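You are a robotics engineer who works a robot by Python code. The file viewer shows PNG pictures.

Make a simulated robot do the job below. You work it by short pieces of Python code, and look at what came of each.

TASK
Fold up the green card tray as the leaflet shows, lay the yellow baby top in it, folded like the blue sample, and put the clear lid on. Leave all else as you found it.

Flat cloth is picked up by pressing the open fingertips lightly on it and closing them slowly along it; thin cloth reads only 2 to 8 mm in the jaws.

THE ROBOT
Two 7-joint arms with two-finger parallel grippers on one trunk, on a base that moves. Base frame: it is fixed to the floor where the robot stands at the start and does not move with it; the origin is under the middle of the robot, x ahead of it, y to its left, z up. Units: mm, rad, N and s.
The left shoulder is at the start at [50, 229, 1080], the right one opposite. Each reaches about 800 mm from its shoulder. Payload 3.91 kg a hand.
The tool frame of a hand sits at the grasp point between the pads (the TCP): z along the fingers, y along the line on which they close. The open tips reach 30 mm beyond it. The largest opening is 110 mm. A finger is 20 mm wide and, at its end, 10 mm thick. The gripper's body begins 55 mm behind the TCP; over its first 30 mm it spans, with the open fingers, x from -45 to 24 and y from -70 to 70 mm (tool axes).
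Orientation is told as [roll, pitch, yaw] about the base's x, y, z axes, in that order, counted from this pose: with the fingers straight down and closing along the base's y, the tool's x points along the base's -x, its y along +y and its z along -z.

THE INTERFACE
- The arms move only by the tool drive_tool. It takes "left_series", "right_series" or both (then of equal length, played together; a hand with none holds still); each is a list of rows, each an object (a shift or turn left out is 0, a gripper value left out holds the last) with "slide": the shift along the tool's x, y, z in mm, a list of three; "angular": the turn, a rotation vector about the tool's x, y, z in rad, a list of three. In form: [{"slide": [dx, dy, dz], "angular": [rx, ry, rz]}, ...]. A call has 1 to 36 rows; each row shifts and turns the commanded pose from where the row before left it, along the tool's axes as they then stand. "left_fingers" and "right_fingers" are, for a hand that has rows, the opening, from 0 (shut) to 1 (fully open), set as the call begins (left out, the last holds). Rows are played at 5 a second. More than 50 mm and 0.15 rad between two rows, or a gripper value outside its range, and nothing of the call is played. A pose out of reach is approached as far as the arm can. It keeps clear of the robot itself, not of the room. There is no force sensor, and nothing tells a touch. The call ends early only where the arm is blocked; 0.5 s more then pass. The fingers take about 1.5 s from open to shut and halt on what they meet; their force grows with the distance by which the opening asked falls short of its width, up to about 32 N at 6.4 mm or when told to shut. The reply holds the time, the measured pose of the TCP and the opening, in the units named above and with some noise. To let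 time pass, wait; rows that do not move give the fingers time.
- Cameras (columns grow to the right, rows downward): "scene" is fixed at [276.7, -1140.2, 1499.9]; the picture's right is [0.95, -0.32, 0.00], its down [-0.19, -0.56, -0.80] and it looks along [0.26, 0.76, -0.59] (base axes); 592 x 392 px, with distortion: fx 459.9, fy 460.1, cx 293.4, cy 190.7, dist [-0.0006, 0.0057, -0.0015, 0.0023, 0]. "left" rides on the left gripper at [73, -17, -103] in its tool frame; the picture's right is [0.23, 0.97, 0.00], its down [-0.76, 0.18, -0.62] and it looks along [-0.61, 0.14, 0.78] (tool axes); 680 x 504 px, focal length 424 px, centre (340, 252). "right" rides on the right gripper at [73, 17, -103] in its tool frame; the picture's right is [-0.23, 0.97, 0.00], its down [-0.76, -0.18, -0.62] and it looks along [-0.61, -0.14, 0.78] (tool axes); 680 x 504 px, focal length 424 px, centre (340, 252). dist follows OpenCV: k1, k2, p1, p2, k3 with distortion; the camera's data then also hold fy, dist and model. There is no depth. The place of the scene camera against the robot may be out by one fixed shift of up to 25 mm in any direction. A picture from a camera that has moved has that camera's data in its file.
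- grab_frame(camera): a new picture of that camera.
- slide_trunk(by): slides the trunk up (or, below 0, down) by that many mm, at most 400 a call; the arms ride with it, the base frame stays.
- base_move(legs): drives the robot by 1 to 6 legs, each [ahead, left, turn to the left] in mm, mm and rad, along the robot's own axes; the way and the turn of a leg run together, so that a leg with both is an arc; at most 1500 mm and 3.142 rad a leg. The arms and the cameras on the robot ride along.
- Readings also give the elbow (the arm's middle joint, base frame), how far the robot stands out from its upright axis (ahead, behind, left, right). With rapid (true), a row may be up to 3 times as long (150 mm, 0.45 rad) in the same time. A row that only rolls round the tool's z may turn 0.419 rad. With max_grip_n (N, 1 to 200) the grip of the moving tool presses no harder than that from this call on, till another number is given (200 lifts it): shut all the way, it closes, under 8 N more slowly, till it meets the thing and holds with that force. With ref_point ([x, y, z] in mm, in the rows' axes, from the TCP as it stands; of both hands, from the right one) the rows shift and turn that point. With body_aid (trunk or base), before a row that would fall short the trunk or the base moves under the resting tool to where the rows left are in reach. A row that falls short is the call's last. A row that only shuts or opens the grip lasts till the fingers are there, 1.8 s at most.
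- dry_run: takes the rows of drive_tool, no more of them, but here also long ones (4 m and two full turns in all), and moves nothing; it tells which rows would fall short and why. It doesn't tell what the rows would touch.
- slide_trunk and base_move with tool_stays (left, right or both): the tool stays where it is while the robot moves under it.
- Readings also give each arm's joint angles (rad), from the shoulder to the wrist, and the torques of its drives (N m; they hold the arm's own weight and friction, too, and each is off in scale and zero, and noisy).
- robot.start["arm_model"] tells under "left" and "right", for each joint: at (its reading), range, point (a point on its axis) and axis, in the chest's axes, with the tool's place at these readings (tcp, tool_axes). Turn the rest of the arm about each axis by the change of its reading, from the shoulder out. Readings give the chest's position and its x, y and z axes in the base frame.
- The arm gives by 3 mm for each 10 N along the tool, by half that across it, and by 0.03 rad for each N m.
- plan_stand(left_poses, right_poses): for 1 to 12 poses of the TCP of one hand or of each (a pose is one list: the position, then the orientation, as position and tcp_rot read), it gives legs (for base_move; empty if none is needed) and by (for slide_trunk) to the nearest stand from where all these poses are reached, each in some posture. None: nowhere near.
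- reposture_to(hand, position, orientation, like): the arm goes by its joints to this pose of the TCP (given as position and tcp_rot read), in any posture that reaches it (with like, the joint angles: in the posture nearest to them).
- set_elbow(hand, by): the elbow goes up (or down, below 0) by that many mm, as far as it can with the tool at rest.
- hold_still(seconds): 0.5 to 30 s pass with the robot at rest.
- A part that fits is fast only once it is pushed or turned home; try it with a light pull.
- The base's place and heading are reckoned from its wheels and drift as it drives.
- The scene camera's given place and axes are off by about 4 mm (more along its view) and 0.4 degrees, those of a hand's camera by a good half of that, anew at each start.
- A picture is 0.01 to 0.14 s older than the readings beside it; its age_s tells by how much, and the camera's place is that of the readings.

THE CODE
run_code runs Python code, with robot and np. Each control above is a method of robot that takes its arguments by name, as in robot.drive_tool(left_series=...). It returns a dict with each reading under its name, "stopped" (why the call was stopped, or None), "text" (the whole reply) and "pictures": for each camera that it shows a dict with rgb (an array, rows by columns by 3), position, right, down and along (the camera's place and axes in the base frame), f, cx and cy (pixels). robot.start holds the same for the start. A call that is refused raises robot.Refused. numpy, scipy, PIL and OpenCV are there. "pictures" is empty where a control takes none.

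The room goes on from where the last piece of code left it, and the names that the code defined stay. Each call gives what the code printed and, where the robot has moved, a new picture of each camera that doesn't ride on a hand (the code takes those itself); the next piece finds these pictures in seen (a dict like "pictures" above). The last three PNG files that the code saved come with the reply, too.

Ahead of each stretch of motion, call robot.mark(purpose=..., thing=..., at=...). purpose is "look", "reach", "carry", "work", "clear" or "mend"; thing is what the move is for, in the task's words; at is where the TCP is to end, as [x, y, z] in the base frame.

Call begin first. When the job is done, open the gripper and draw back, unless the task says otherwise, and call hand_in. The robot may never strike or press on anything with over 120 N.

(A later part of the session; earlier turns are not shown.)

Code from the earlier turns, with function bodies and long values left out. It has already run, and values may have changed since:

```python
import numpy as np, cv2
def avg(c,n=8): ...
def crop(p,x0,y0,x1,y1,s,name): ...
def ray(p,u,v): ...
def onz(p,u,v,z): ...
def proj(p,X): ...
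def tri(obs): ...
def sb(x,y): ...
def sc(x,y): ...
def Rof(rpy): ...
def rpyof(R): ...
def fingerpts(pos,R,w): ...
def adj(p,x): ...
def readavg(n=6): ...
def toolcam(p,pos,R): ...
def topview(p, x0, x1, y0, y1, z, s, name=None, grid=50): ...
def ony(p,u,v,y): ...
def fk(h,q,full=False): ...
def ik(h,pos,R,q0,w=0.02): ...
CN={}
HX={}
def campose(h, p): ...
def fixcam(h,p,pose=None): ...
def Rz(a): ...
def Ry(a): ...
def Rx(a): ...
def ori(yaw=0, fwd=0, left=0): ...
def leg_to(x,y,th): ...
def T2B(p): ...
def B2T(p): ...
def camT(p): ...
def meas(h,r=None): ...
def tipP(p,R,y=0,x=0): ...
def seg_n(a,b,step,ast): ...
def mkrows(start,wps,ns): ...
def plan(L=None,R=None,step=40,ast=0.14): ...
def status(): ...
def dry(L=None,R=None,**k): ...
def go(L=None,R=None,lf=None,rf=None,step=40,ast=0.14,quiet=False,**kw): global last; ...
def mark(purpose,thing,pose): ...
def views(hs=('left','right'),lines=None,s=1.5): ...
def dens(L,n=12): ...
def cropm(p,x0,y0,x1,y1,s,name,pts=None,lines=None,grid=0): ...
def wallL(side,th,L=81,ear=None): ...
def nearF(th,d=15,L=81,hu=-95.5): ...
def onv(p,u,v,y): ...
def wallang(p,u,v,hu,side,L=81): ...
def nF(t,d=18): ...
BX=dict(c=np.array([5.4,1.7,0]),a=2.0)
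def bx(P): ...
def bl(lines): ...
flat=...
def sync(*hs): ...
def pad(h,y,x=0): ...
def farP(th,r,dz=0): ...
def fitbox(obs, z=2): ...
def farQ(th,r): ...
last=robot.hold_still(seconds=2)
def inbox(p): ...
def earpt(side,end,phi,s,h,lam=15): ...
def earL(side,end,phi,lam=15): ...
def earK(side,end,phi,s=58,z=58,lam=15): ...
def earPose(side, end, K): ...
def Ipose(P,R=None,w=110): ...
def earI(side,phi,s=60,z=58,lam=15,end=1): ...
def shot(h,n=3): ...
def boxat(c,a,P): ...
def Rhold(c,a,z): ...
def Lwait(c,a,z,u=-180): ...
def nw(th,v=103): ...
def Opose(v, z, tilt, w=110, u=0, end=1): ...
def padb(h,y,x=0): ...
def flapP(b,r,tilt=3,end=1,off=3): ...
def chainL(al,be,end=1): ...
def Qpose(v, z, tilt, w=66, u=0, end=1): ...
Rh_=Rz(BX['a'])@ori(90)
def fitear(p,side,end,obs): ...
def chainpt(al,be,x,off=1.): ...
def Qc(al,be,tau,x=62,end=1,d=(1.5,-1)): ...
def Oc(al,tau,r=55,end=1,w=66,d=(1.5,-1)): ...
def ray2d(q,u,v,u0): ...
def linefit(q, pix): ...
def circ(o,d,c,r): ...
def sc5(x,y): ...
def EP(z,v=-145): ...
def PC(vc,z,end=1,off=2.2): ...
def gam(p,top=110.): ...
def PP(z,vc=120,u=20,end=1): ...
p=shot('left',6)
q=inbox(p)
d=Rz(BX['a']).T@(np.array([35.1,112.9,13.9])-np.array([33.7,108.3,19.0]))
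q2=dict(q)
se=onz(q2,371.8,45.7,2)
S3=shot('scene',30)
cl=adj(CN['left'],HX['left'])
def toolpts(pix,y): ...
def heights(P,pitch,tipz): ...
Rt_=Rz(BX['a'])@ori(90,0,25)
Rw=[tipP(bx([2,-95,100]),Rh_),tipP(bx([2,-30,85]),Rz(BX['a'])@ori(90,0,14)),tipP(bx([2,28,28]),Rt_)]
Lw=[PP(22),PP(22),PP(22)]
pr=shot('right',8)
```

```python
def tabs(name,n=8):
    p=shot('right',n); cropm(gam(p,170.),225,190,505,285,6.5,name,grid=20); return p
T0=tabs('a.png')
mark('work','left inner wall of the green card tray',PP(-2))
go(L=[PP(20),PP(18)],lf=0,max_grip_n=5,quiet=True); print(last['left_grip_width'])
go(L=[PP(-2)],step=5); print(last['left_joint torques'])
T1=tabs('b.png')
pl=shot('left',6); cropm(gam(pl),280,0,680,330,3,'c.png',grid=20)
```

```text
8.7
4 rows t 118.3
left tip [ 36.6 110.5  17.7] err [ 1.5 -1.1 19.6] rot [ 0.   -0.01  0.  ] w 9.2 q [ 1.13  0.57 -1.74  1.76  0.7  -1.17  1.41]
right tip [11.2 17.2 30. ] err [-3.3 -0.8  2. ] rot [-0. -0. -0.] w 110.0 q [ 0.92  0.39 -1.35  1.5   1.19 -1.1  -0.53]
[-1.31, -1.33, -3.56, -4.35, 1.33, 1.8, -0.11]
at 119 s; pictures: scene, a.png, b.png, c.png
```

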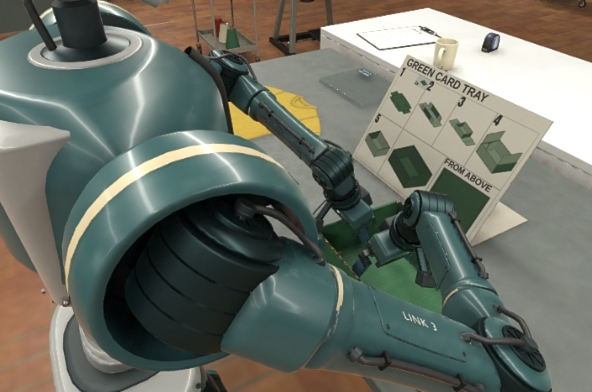

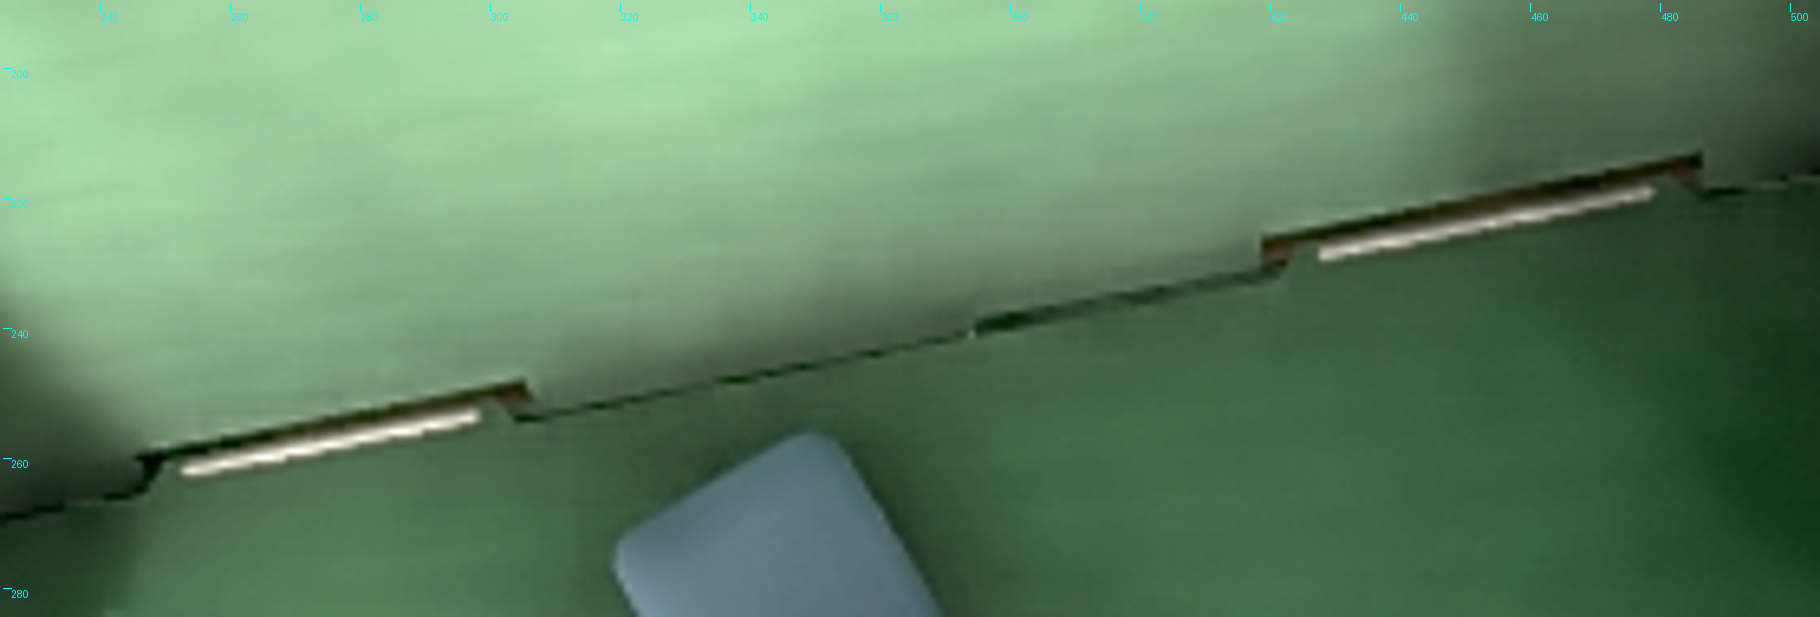

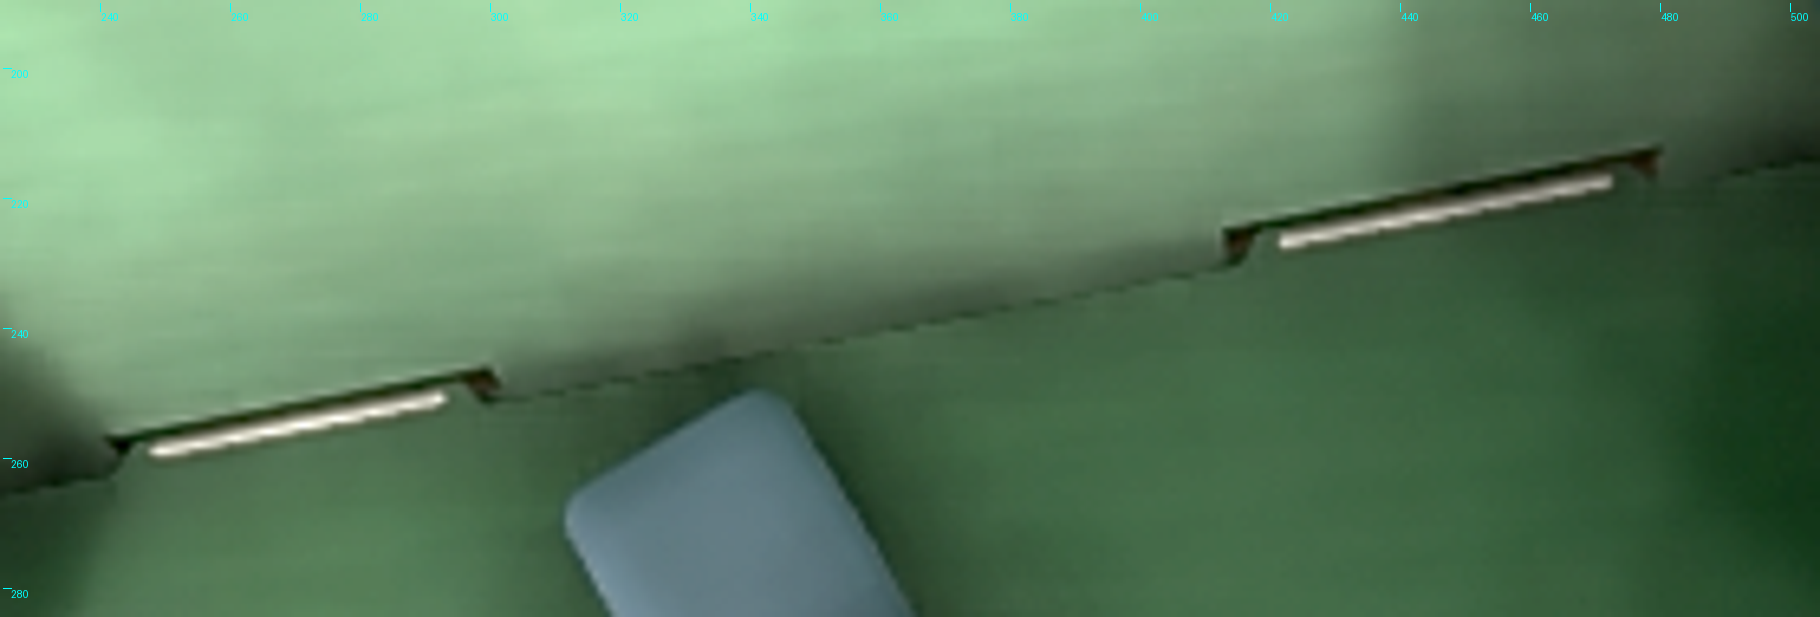

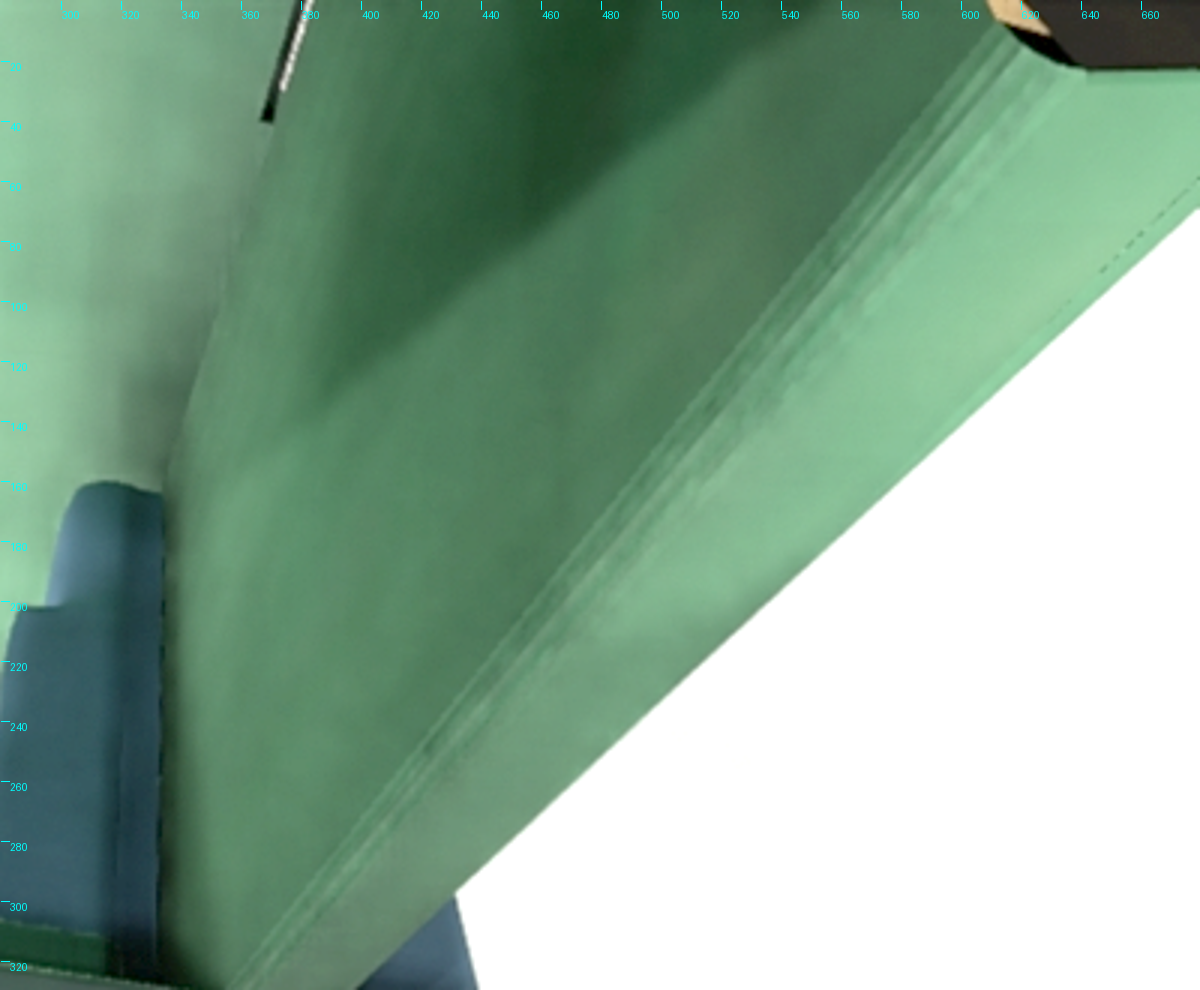

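```python
go(L=[PP(0),PP(0),PP(0)],lf=13,max_grip_n=200); print(last['left_joint torques'])
T2=tabs('a.png')
pl=shot('left',6); cropm(gam(pl),280,0,680,330,3,'c.png',grid=20)
```

```text
3 rows t 119.5
left tip [ 33.2 108.2  12.8] err [-1.1 -2.9 13. ] rot [-0.01  0.02 -0.  ] w 12.9 q [ 1.13  0.57 -1.74  1.74  0.74 -1.15  1.39]
right tip [11.3 18.3 30.5] err [-3.1  0.3  2.5] rot [-0. -0. -0.] w 110.0 q [ 0.92  0.39 -1.34  1.5   1.19 -1.1  -0.53]
[3.19, 0.63, -0.71, -3.25, -0.14, 0.87, -0.17]
at 120 s; pictures: scene, a.png, c.png
```

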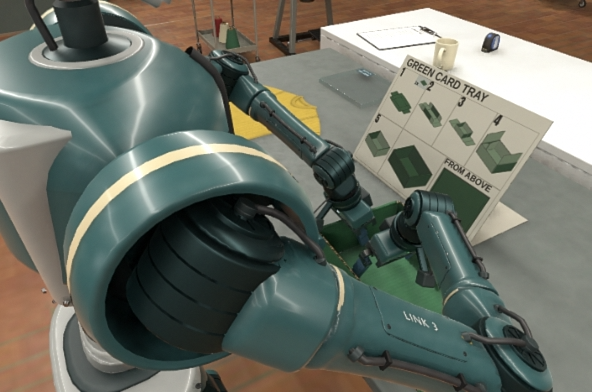

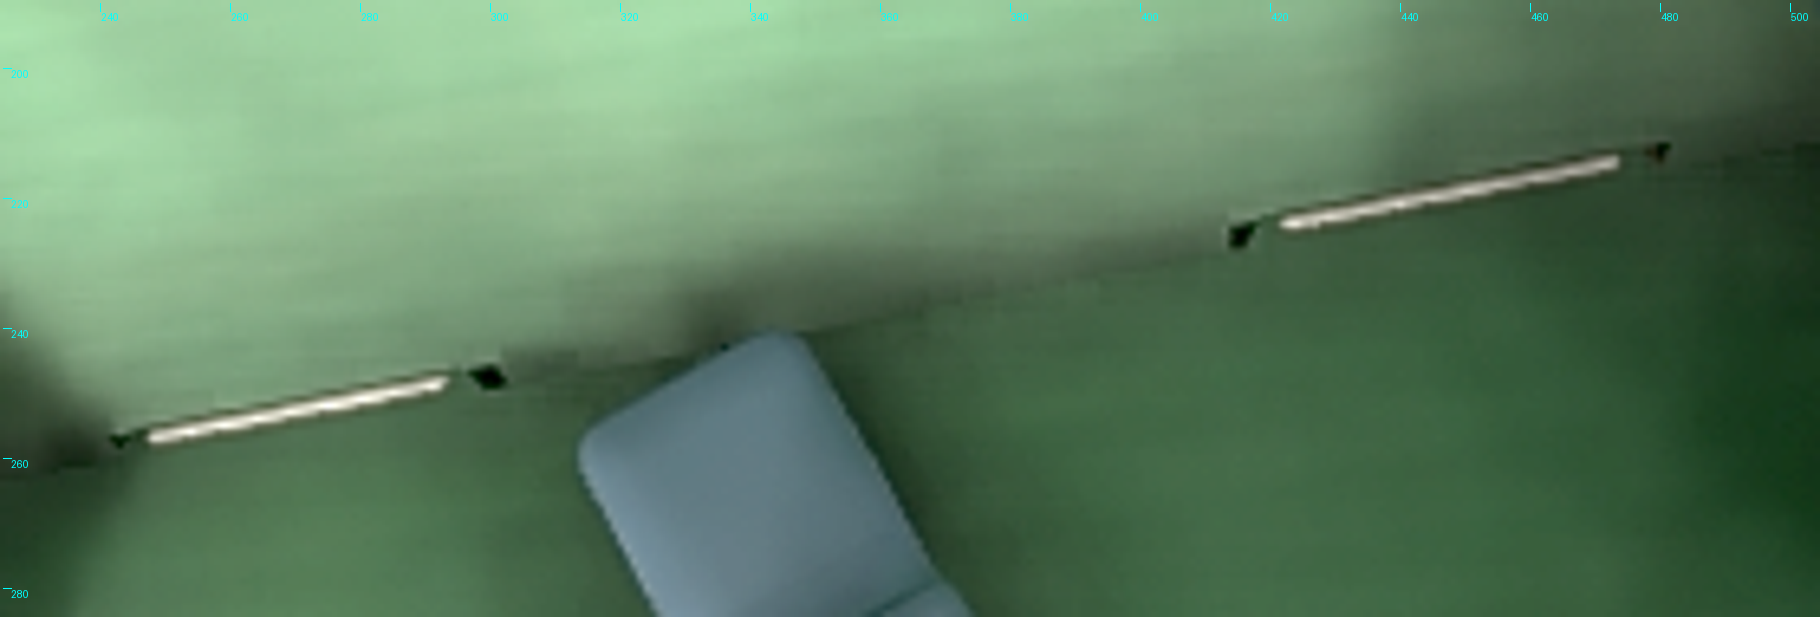

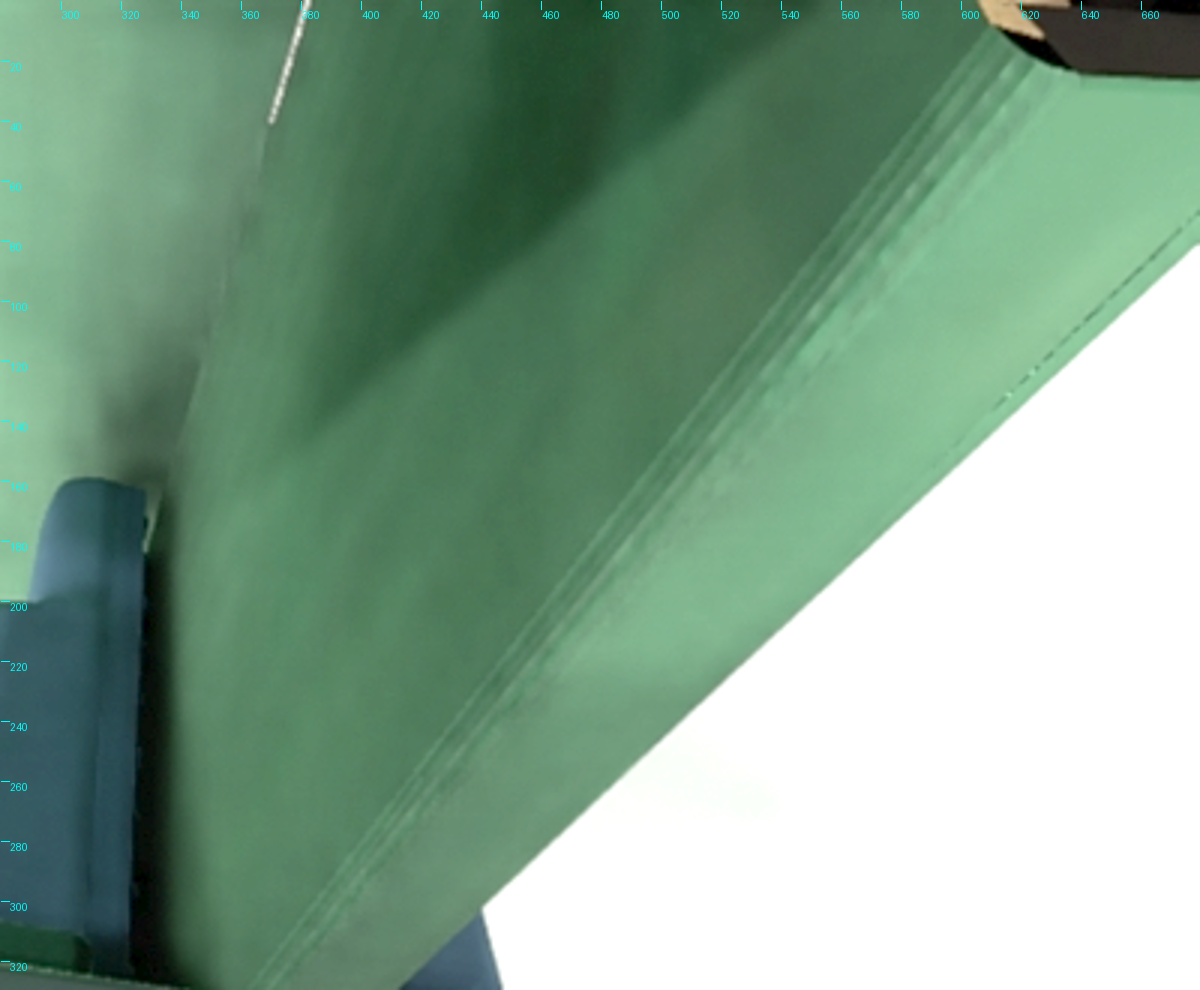

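```python
q=inbox(pl); print(q['position'])
def ang(q,pix):
    return [round(np.degrees(np.arctan2(d[1],-d[2])),2) for d in (ray(q,a,b)[1] for a,b in pix)]
A=ang(q,[(366,325),(480,176),(608,10)]); B=ang(q,[(378,325),(490,186),(632,25)]); Cc=ang(q,[(413,329),(540,210),(680,80)]); D=ang(q,[(612,137),(680,68)])
print(A,B,Cc,D,ang(q,[(370,41),(345,135)]))
pos,Rr=meas('left'); print('rail edge',Rz(BX['a']).T@(pos+Rr@[24,0,-55]-BX['c']))
cropm(gam(pl,130.),560,0,680,120,9,'a.png',grid=10)
cropm(gam(T2,170.),230,235,320,270,16,'b.png',grid=10)
S3=shot('scene',20); cropm(gam(S3,160.),300,180,420,275,11,'c.png',grid=10)
```

```text
[-98.75 103.29 109.25]
[np.float64(30.78), np.float64(30.97), np.float64(31.13)] [np.float64(33.61), np.float64(33.27), np.float64(34.14)] [np.float64(41.46), np.float64(41.64), np.float64(41.8)] [np.float64(41.19), np.float64(40.9)] [np.float64(6.48), np.float64(6.92)]
rail edge [-34.39 119.81  83.52]
at 120 s; pictures: a.png, b.png, c.png
```

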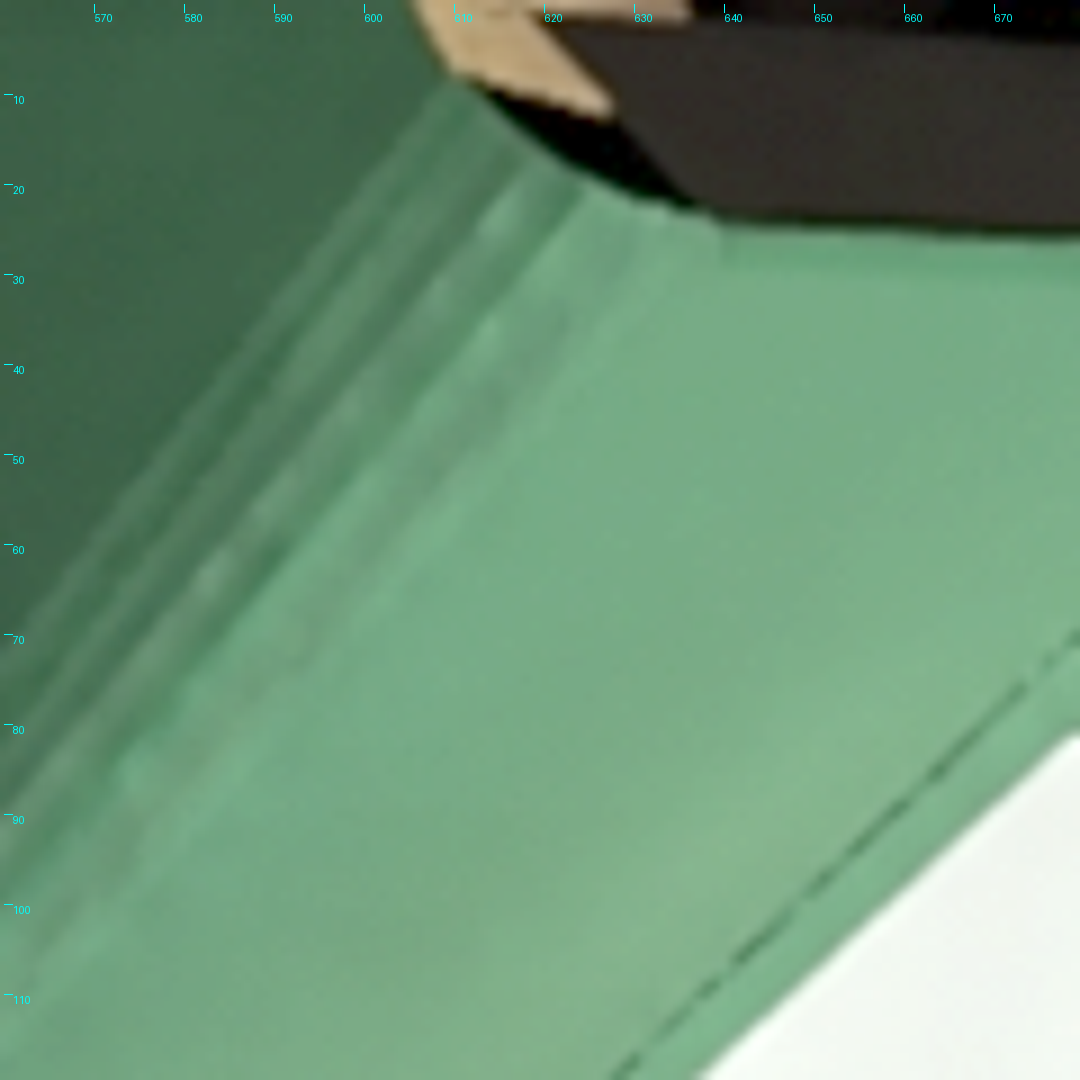

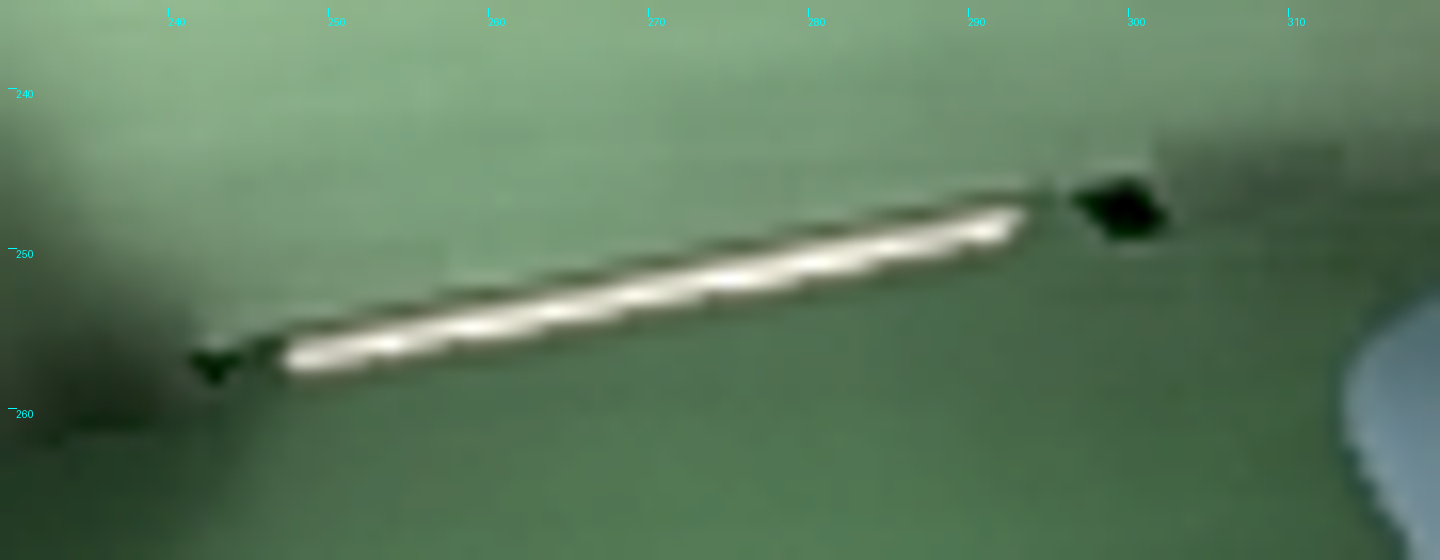

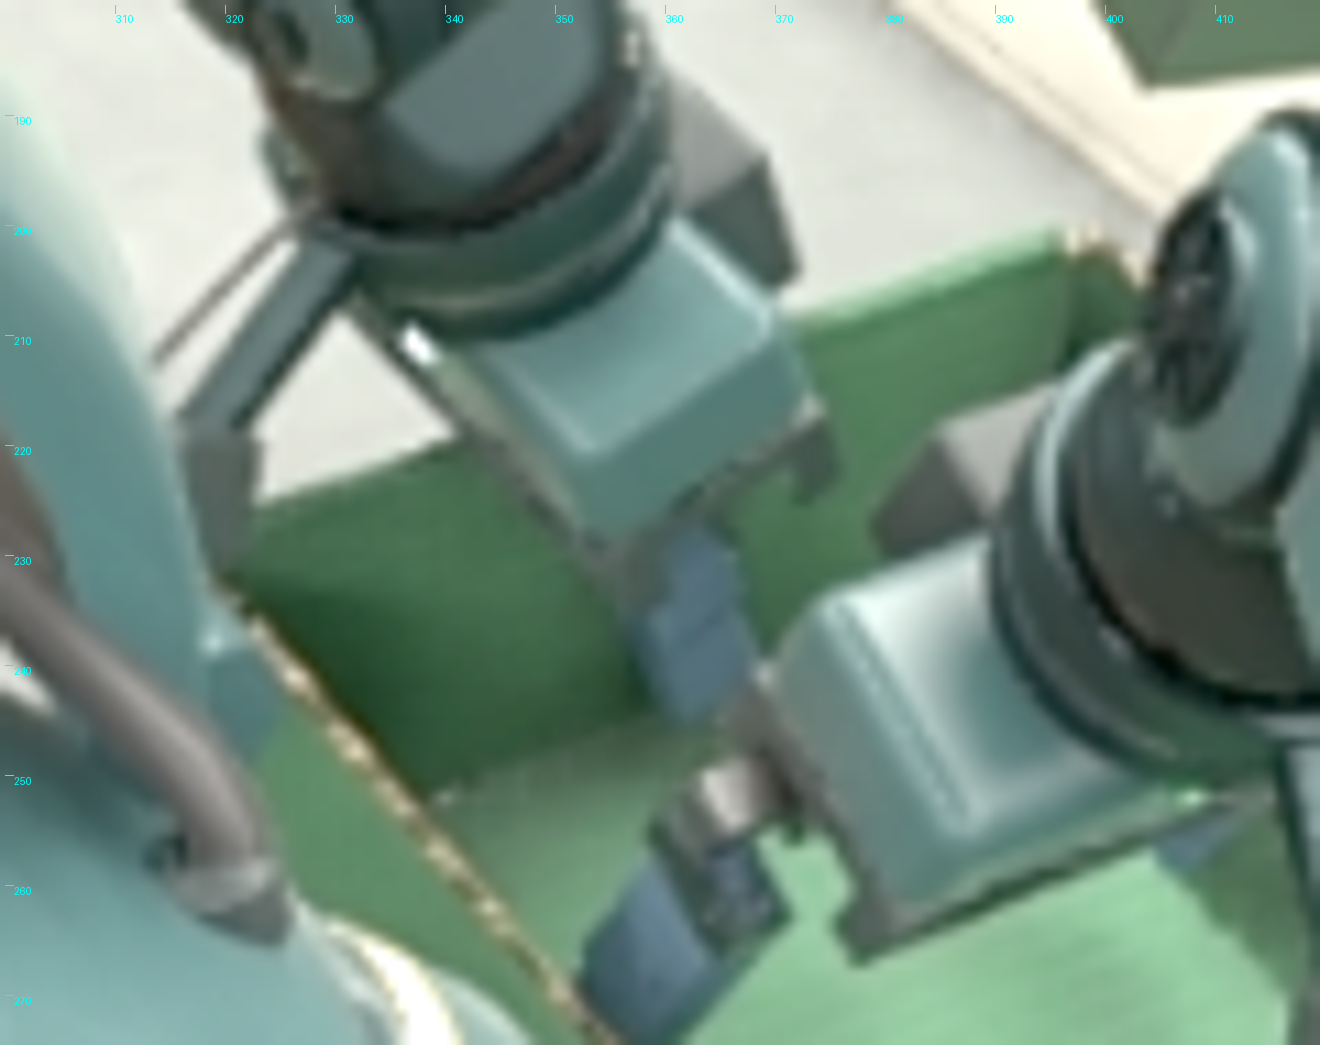

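```python
go(L=[PP(-7)],step=3); print(last['left_joint torques'])
T3=tabs('a.png')
cropm(gam(T3,170.),230,235,320,270,16,'b.png',grid=10)
pl=shot('left',6); cropm(gam(pl),280,0,680,330,3,'c.png',grid=20)
```

```text
3 rows t 120.4
left tip [ 33.1 107.5  13.8] err [-1.  -3.6 21.1] rot [-0.01  0.02 -0.01] w 13.1 q [ 1.13  0.56 -1.74  1.74  0.74 -1.15  1.38]
right tip [10.9 18.4 30.7] err [-3.5  0.4  2.7] rot [-0. -0. -0.] w 110.0 q [ 0.92  0.39 -1.34  1.5   1.19 -1.1  -0.53]
[-1.64, -0.94, -3.81, -4.72, 0.33, 1.51, -0.19]
at 120 s; pictures: scene, a.png, b.png, c.png
```

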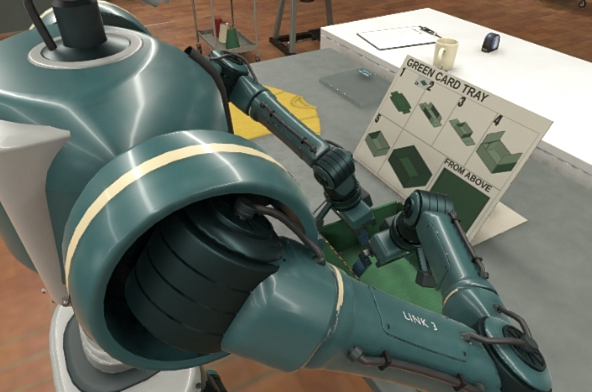

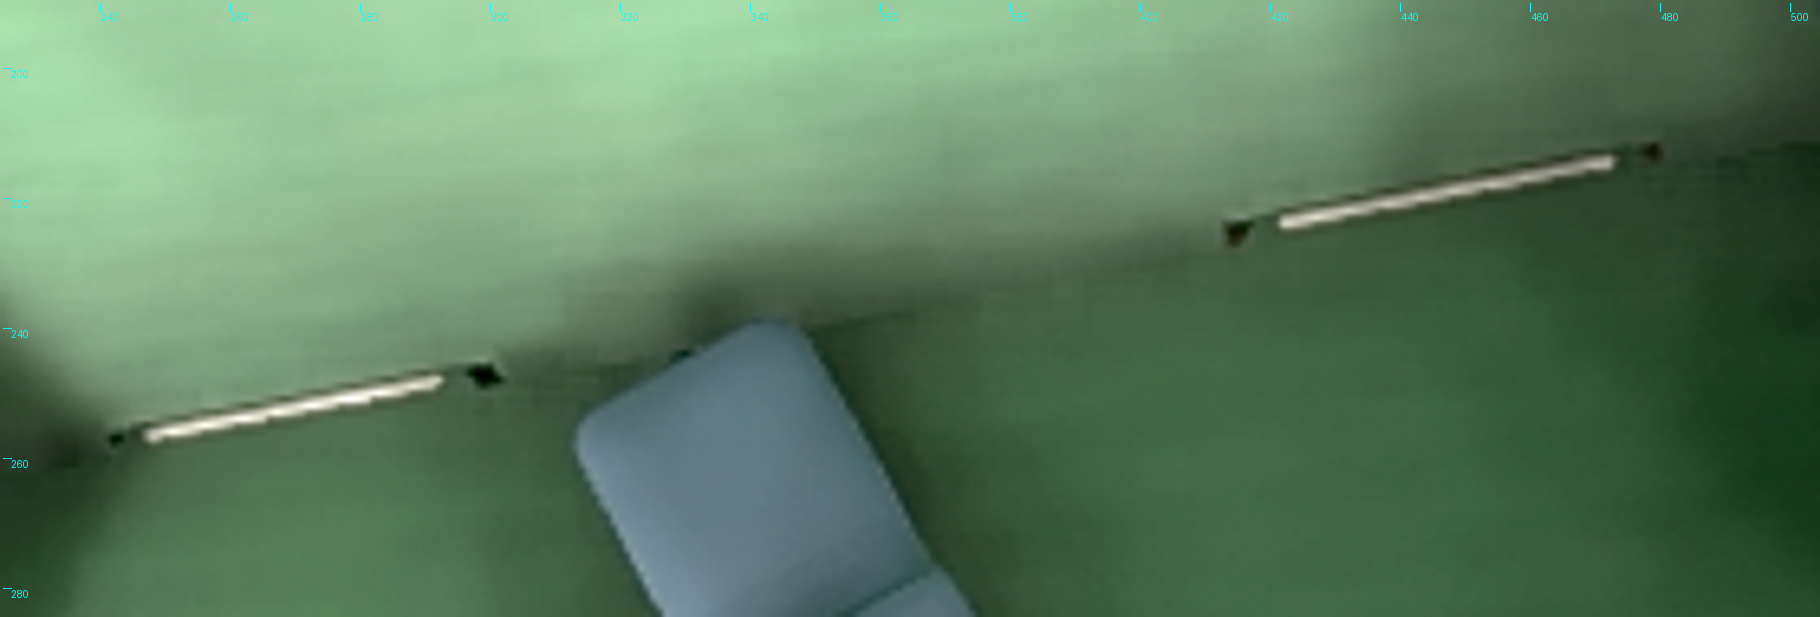

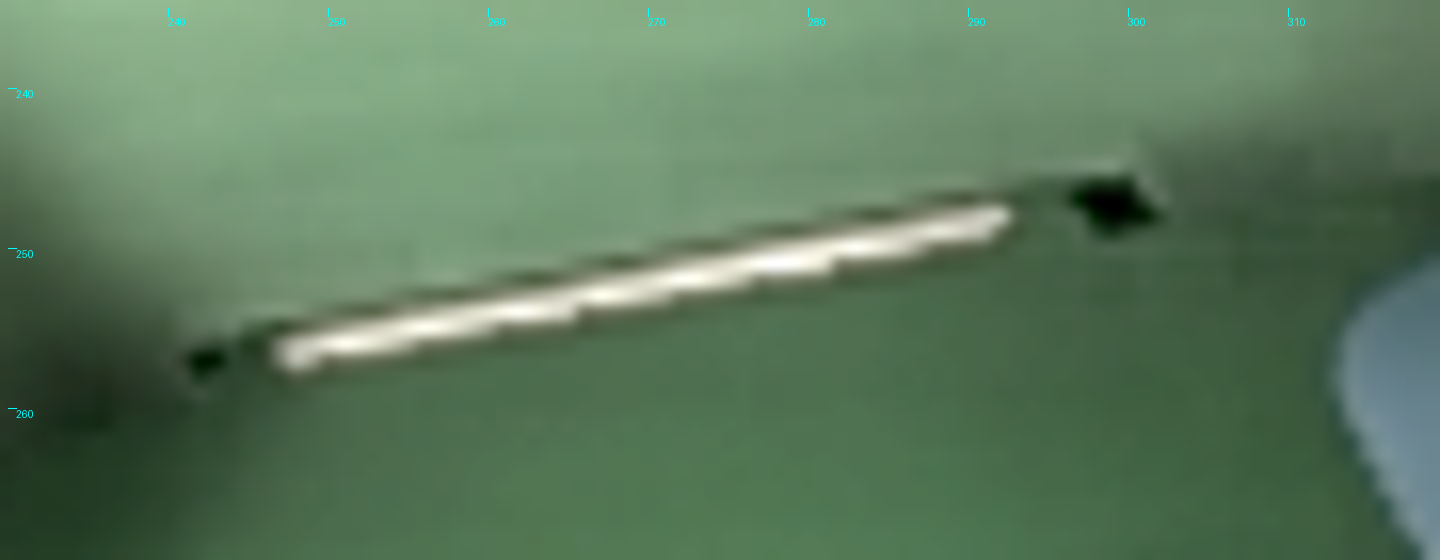

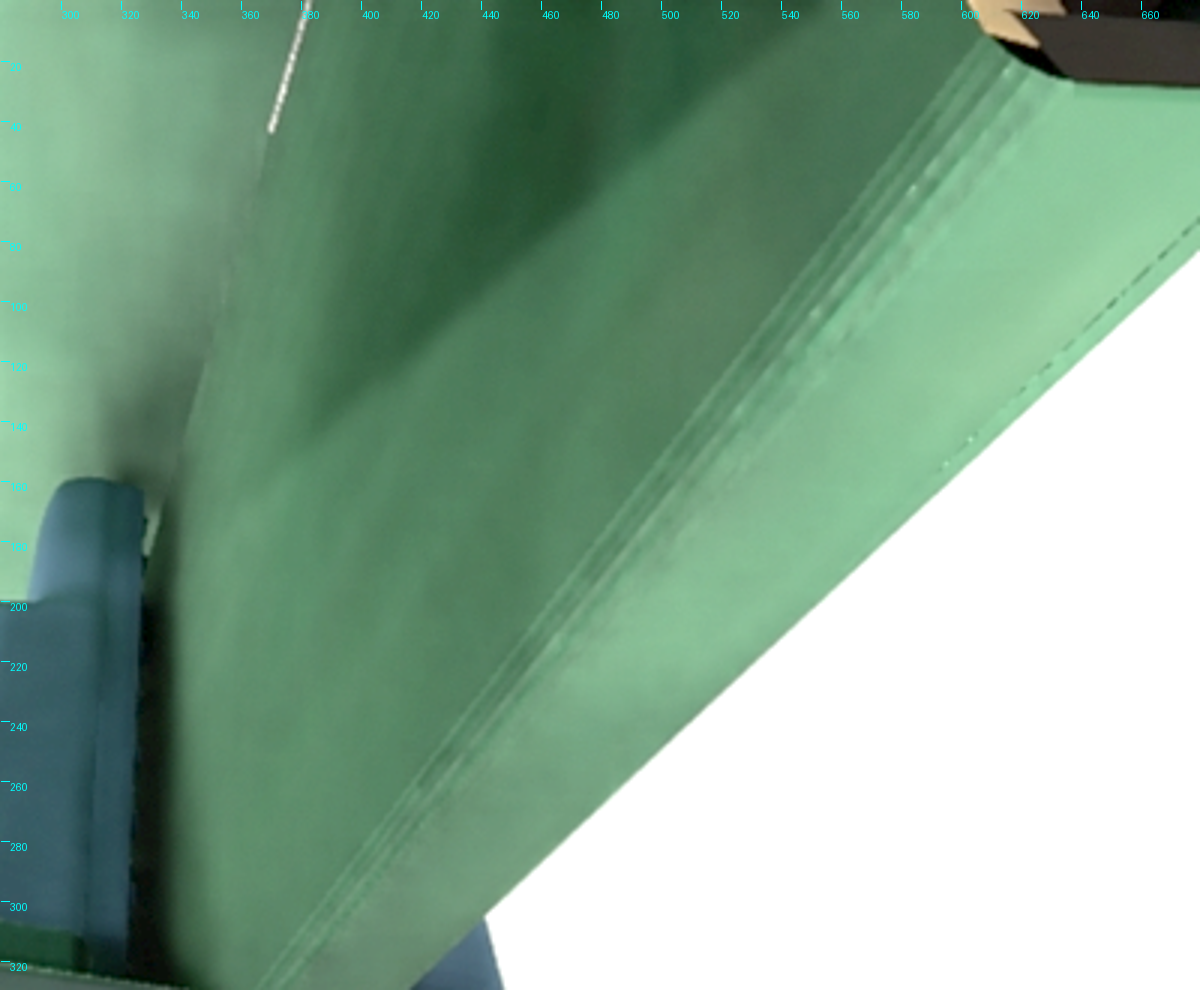

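```python
import inspect
status()
tabs('t0.png')
```

```text
left tip [ 33.1 107.5  13.8] err [-1.  -3.6 21.1] rot [-0.01  0.02 -0.01] w 13.1 q [ 1.13  0.56 -1.74  1.74  0.74 -1.15  1.38]
right tip [10.9 18.4 30.7] err [-3.5  0.4  2.7] rot [-0. -0. -0.] w 110.0 q [ 0.92  0.39 -1.34  1.5   1.19 -1.1  -0.53]
at 120 s; pictures: t0.png
```

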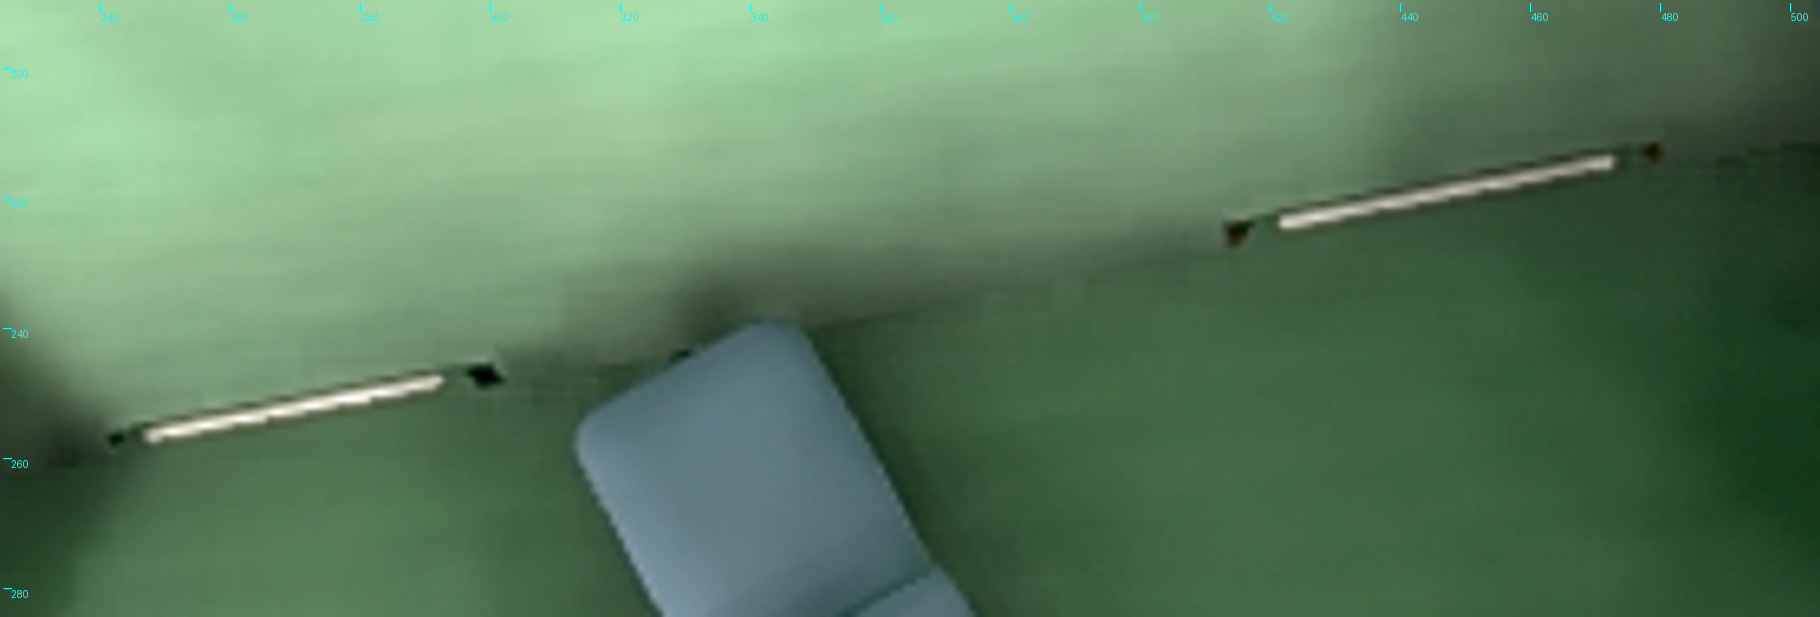

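```python
V=views()
p=shot('scene'); cropm(p,0,0,592,392,2.5,'c.png',grid=50)
import os; print(os.getcwd(), sorted(os.listdir('.'))[:80])
```

```text
/workdir/runs/start0 ['.link', '.mark', '.new', '.shown', 'a.png', 'b.png', 'c.png', 'left.png', 'now.json', 'pics', 'printed.txt', 'right.png', 'scene.png', 't0.png']
at 120 s; pictures: a.png, b.png, c.png
```

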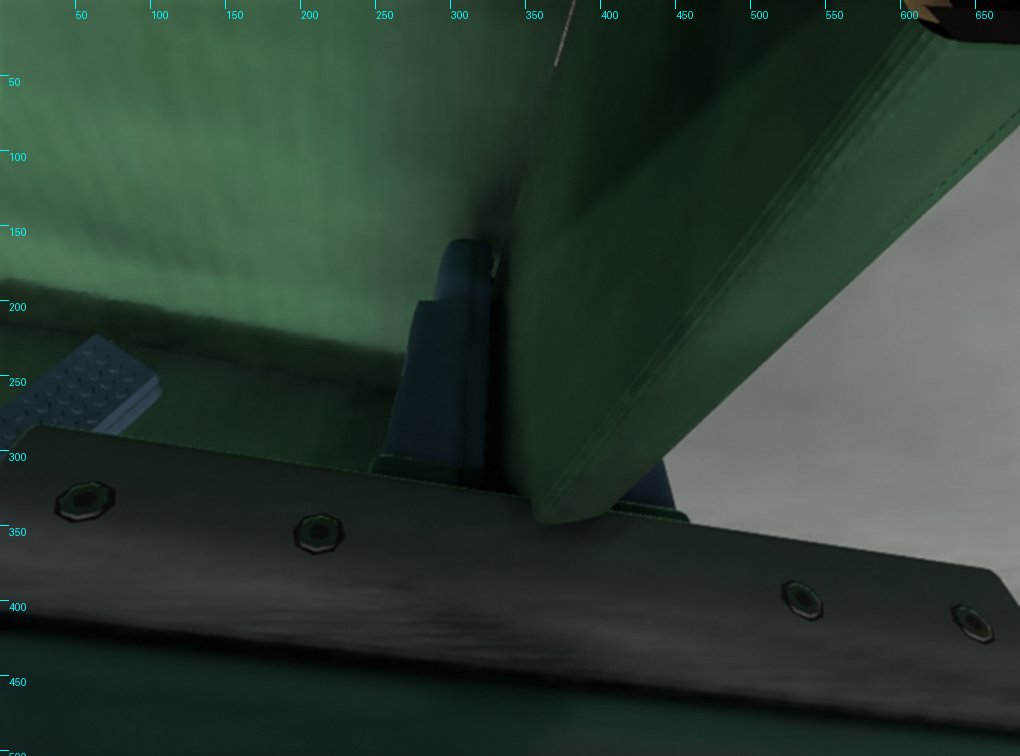

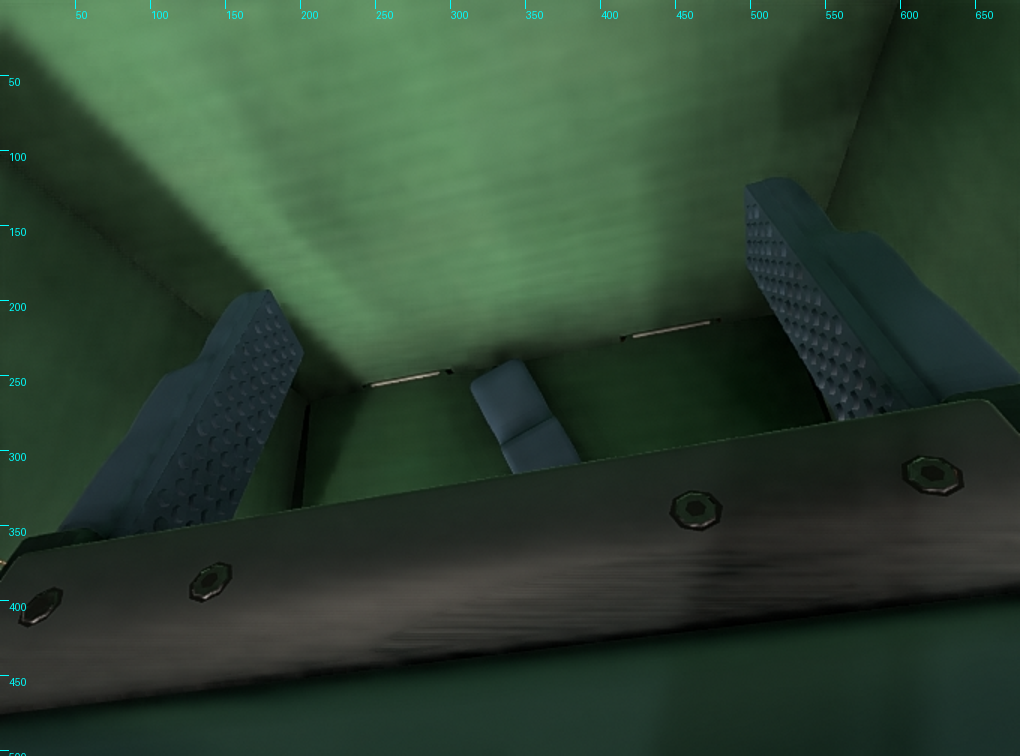

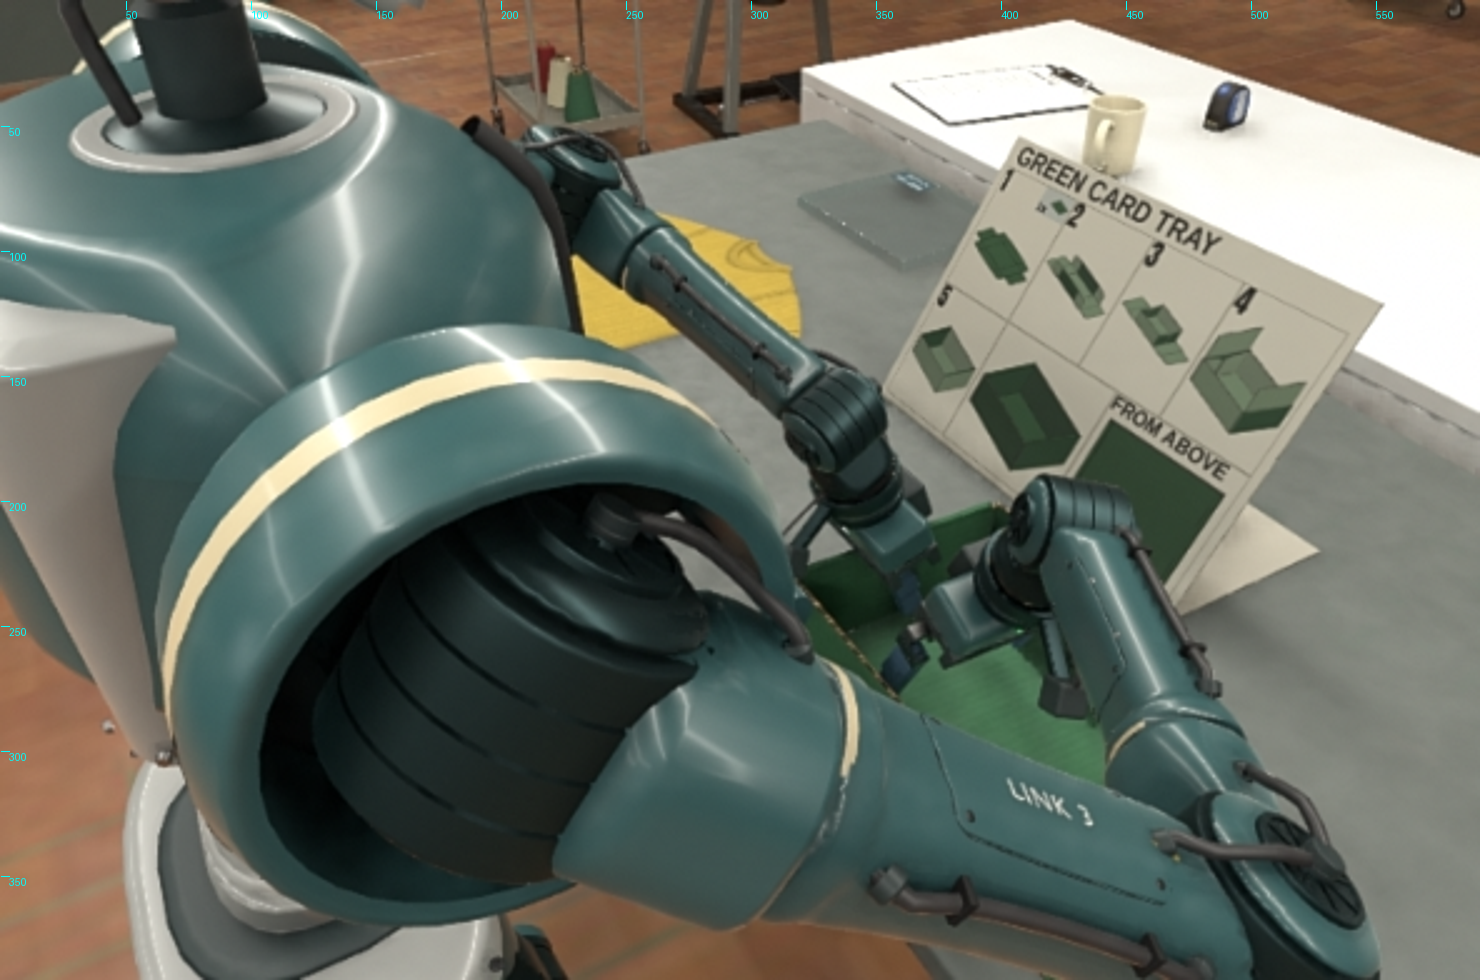

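```python
print(len(os.listdir('pics')), sorted(os.listdir('pics'))[:10])
import cv2
from PIL import Image, ImageDraw
p=shot('right',24)
cam=Rz(BX['a']).T@(p['position']-BX['c']); print('cam in box',cam.round(1))
def rect(p,v=115.3,u0=-100,u1=100,z0=-10,z1=16,s=9):
    U,Z=np.meshgrid(np.arange(u0,u1,1/s),np.arange(z1,z0,-1/(s*2)))
    P=bx(np.stack([U.ravel(),np.full(U.size,v),Z.ravel()],1))
    q=np.array(proj(p,P)); 
    if q.shape[0]==2: q=q.T
    im=cv2.remap(p['rgb'].astype(np.float32),q[:,0].reshape(U.shape).astype(np.float32),q[:,1].reshape(U.shape).astype(np.float32),cv2.INTER_CUBIC)
    return im,U[0],Z[:,0]
im,U,Z=rect(p)
I=Image.fromarray((255*np.clip(im/170,0,1)**0.6).astype(np.uint8)); d=ImageDraw.Draw(I)
for z in range(-8,16,2): d.text((2,(16-z)*18-5),str(z),fill='cyan'); d.line([(20,(16-z)*18),(30,(16-z)*18)],fill='cyan')
for u in range(-90,100,10): d.text(((u+100)*9,2),str(u),fill='cyan')
I.save('a.png')
```

```text
1190 ['000_left.json', '000_left.png', '000_right.json', '000_right.png', '000_scene.json', '000_scene.png', '001_scene.json', '001_scene.png', '002_scene.json', '002_scene.png']
cam in box [-22.1 -92.9 118.6]
at 120 s; pictures: a.png
```

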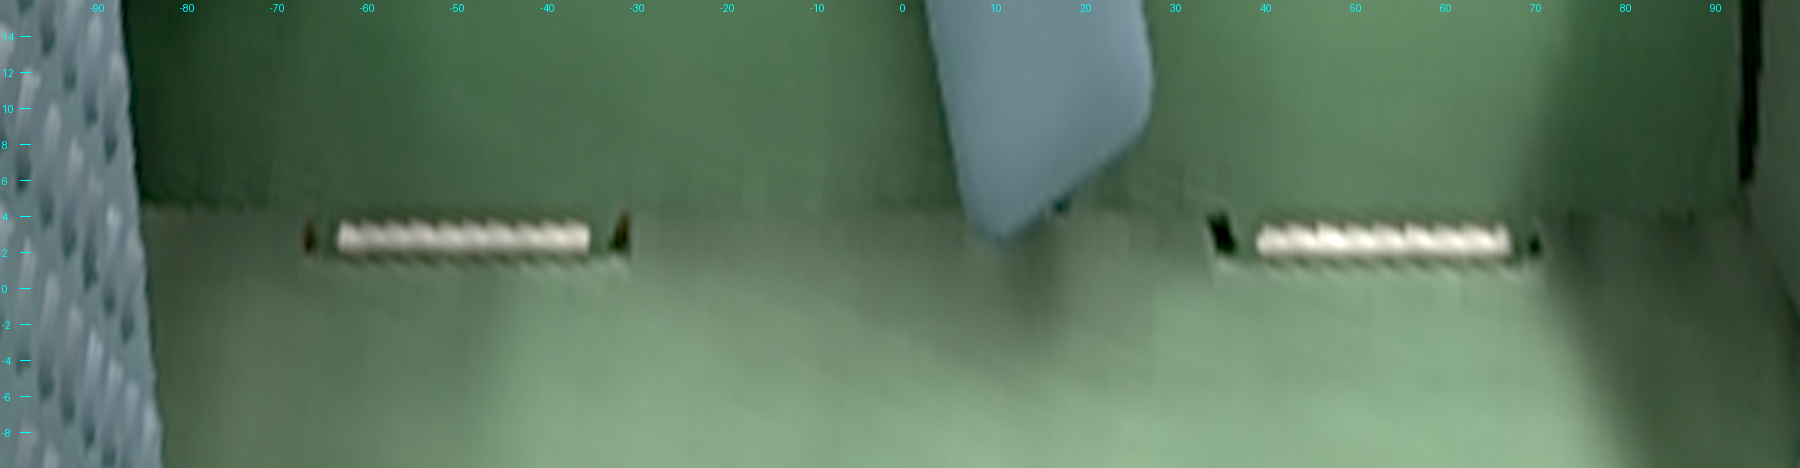

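```python
pl=shot('left',24)
print('left cam in box',(Rz(BX['a']).T@(pl['position']-BX['c'])).round(1))
print('inner pad',padb('left',-6.5),'outer',padb('left',6.5))
def slots(end=1):
    L=[]
    for s in (1,-1):
        L.append(np.array([[s*33.3,end*114.3,2],[s*69.7,end*114.3,2],[s*69.7,end*118.7,2],[s*33.3,end*118.7,2],[s*33.3,end*114.3,2]]))
    return [bx(l) for l in L]
cropm(gam(pl,110.),320,0,420,100,10,'a.png',grid=10)
cropm(gam(pl,110.),270,130,370,230,10,'b.png',grid=10)
cropm(gam(pl,110.),250,0,480,230,4.5,'c.png',grid=10,lines=slots())
```

```text
left cam in box [-98.9 102.6 107.9]
inner pad [ 18.4 111.4  13.9] outer [ 18.4 124.4  13.7]
at 120 s; pictures: a.png, b.png, c.png
```

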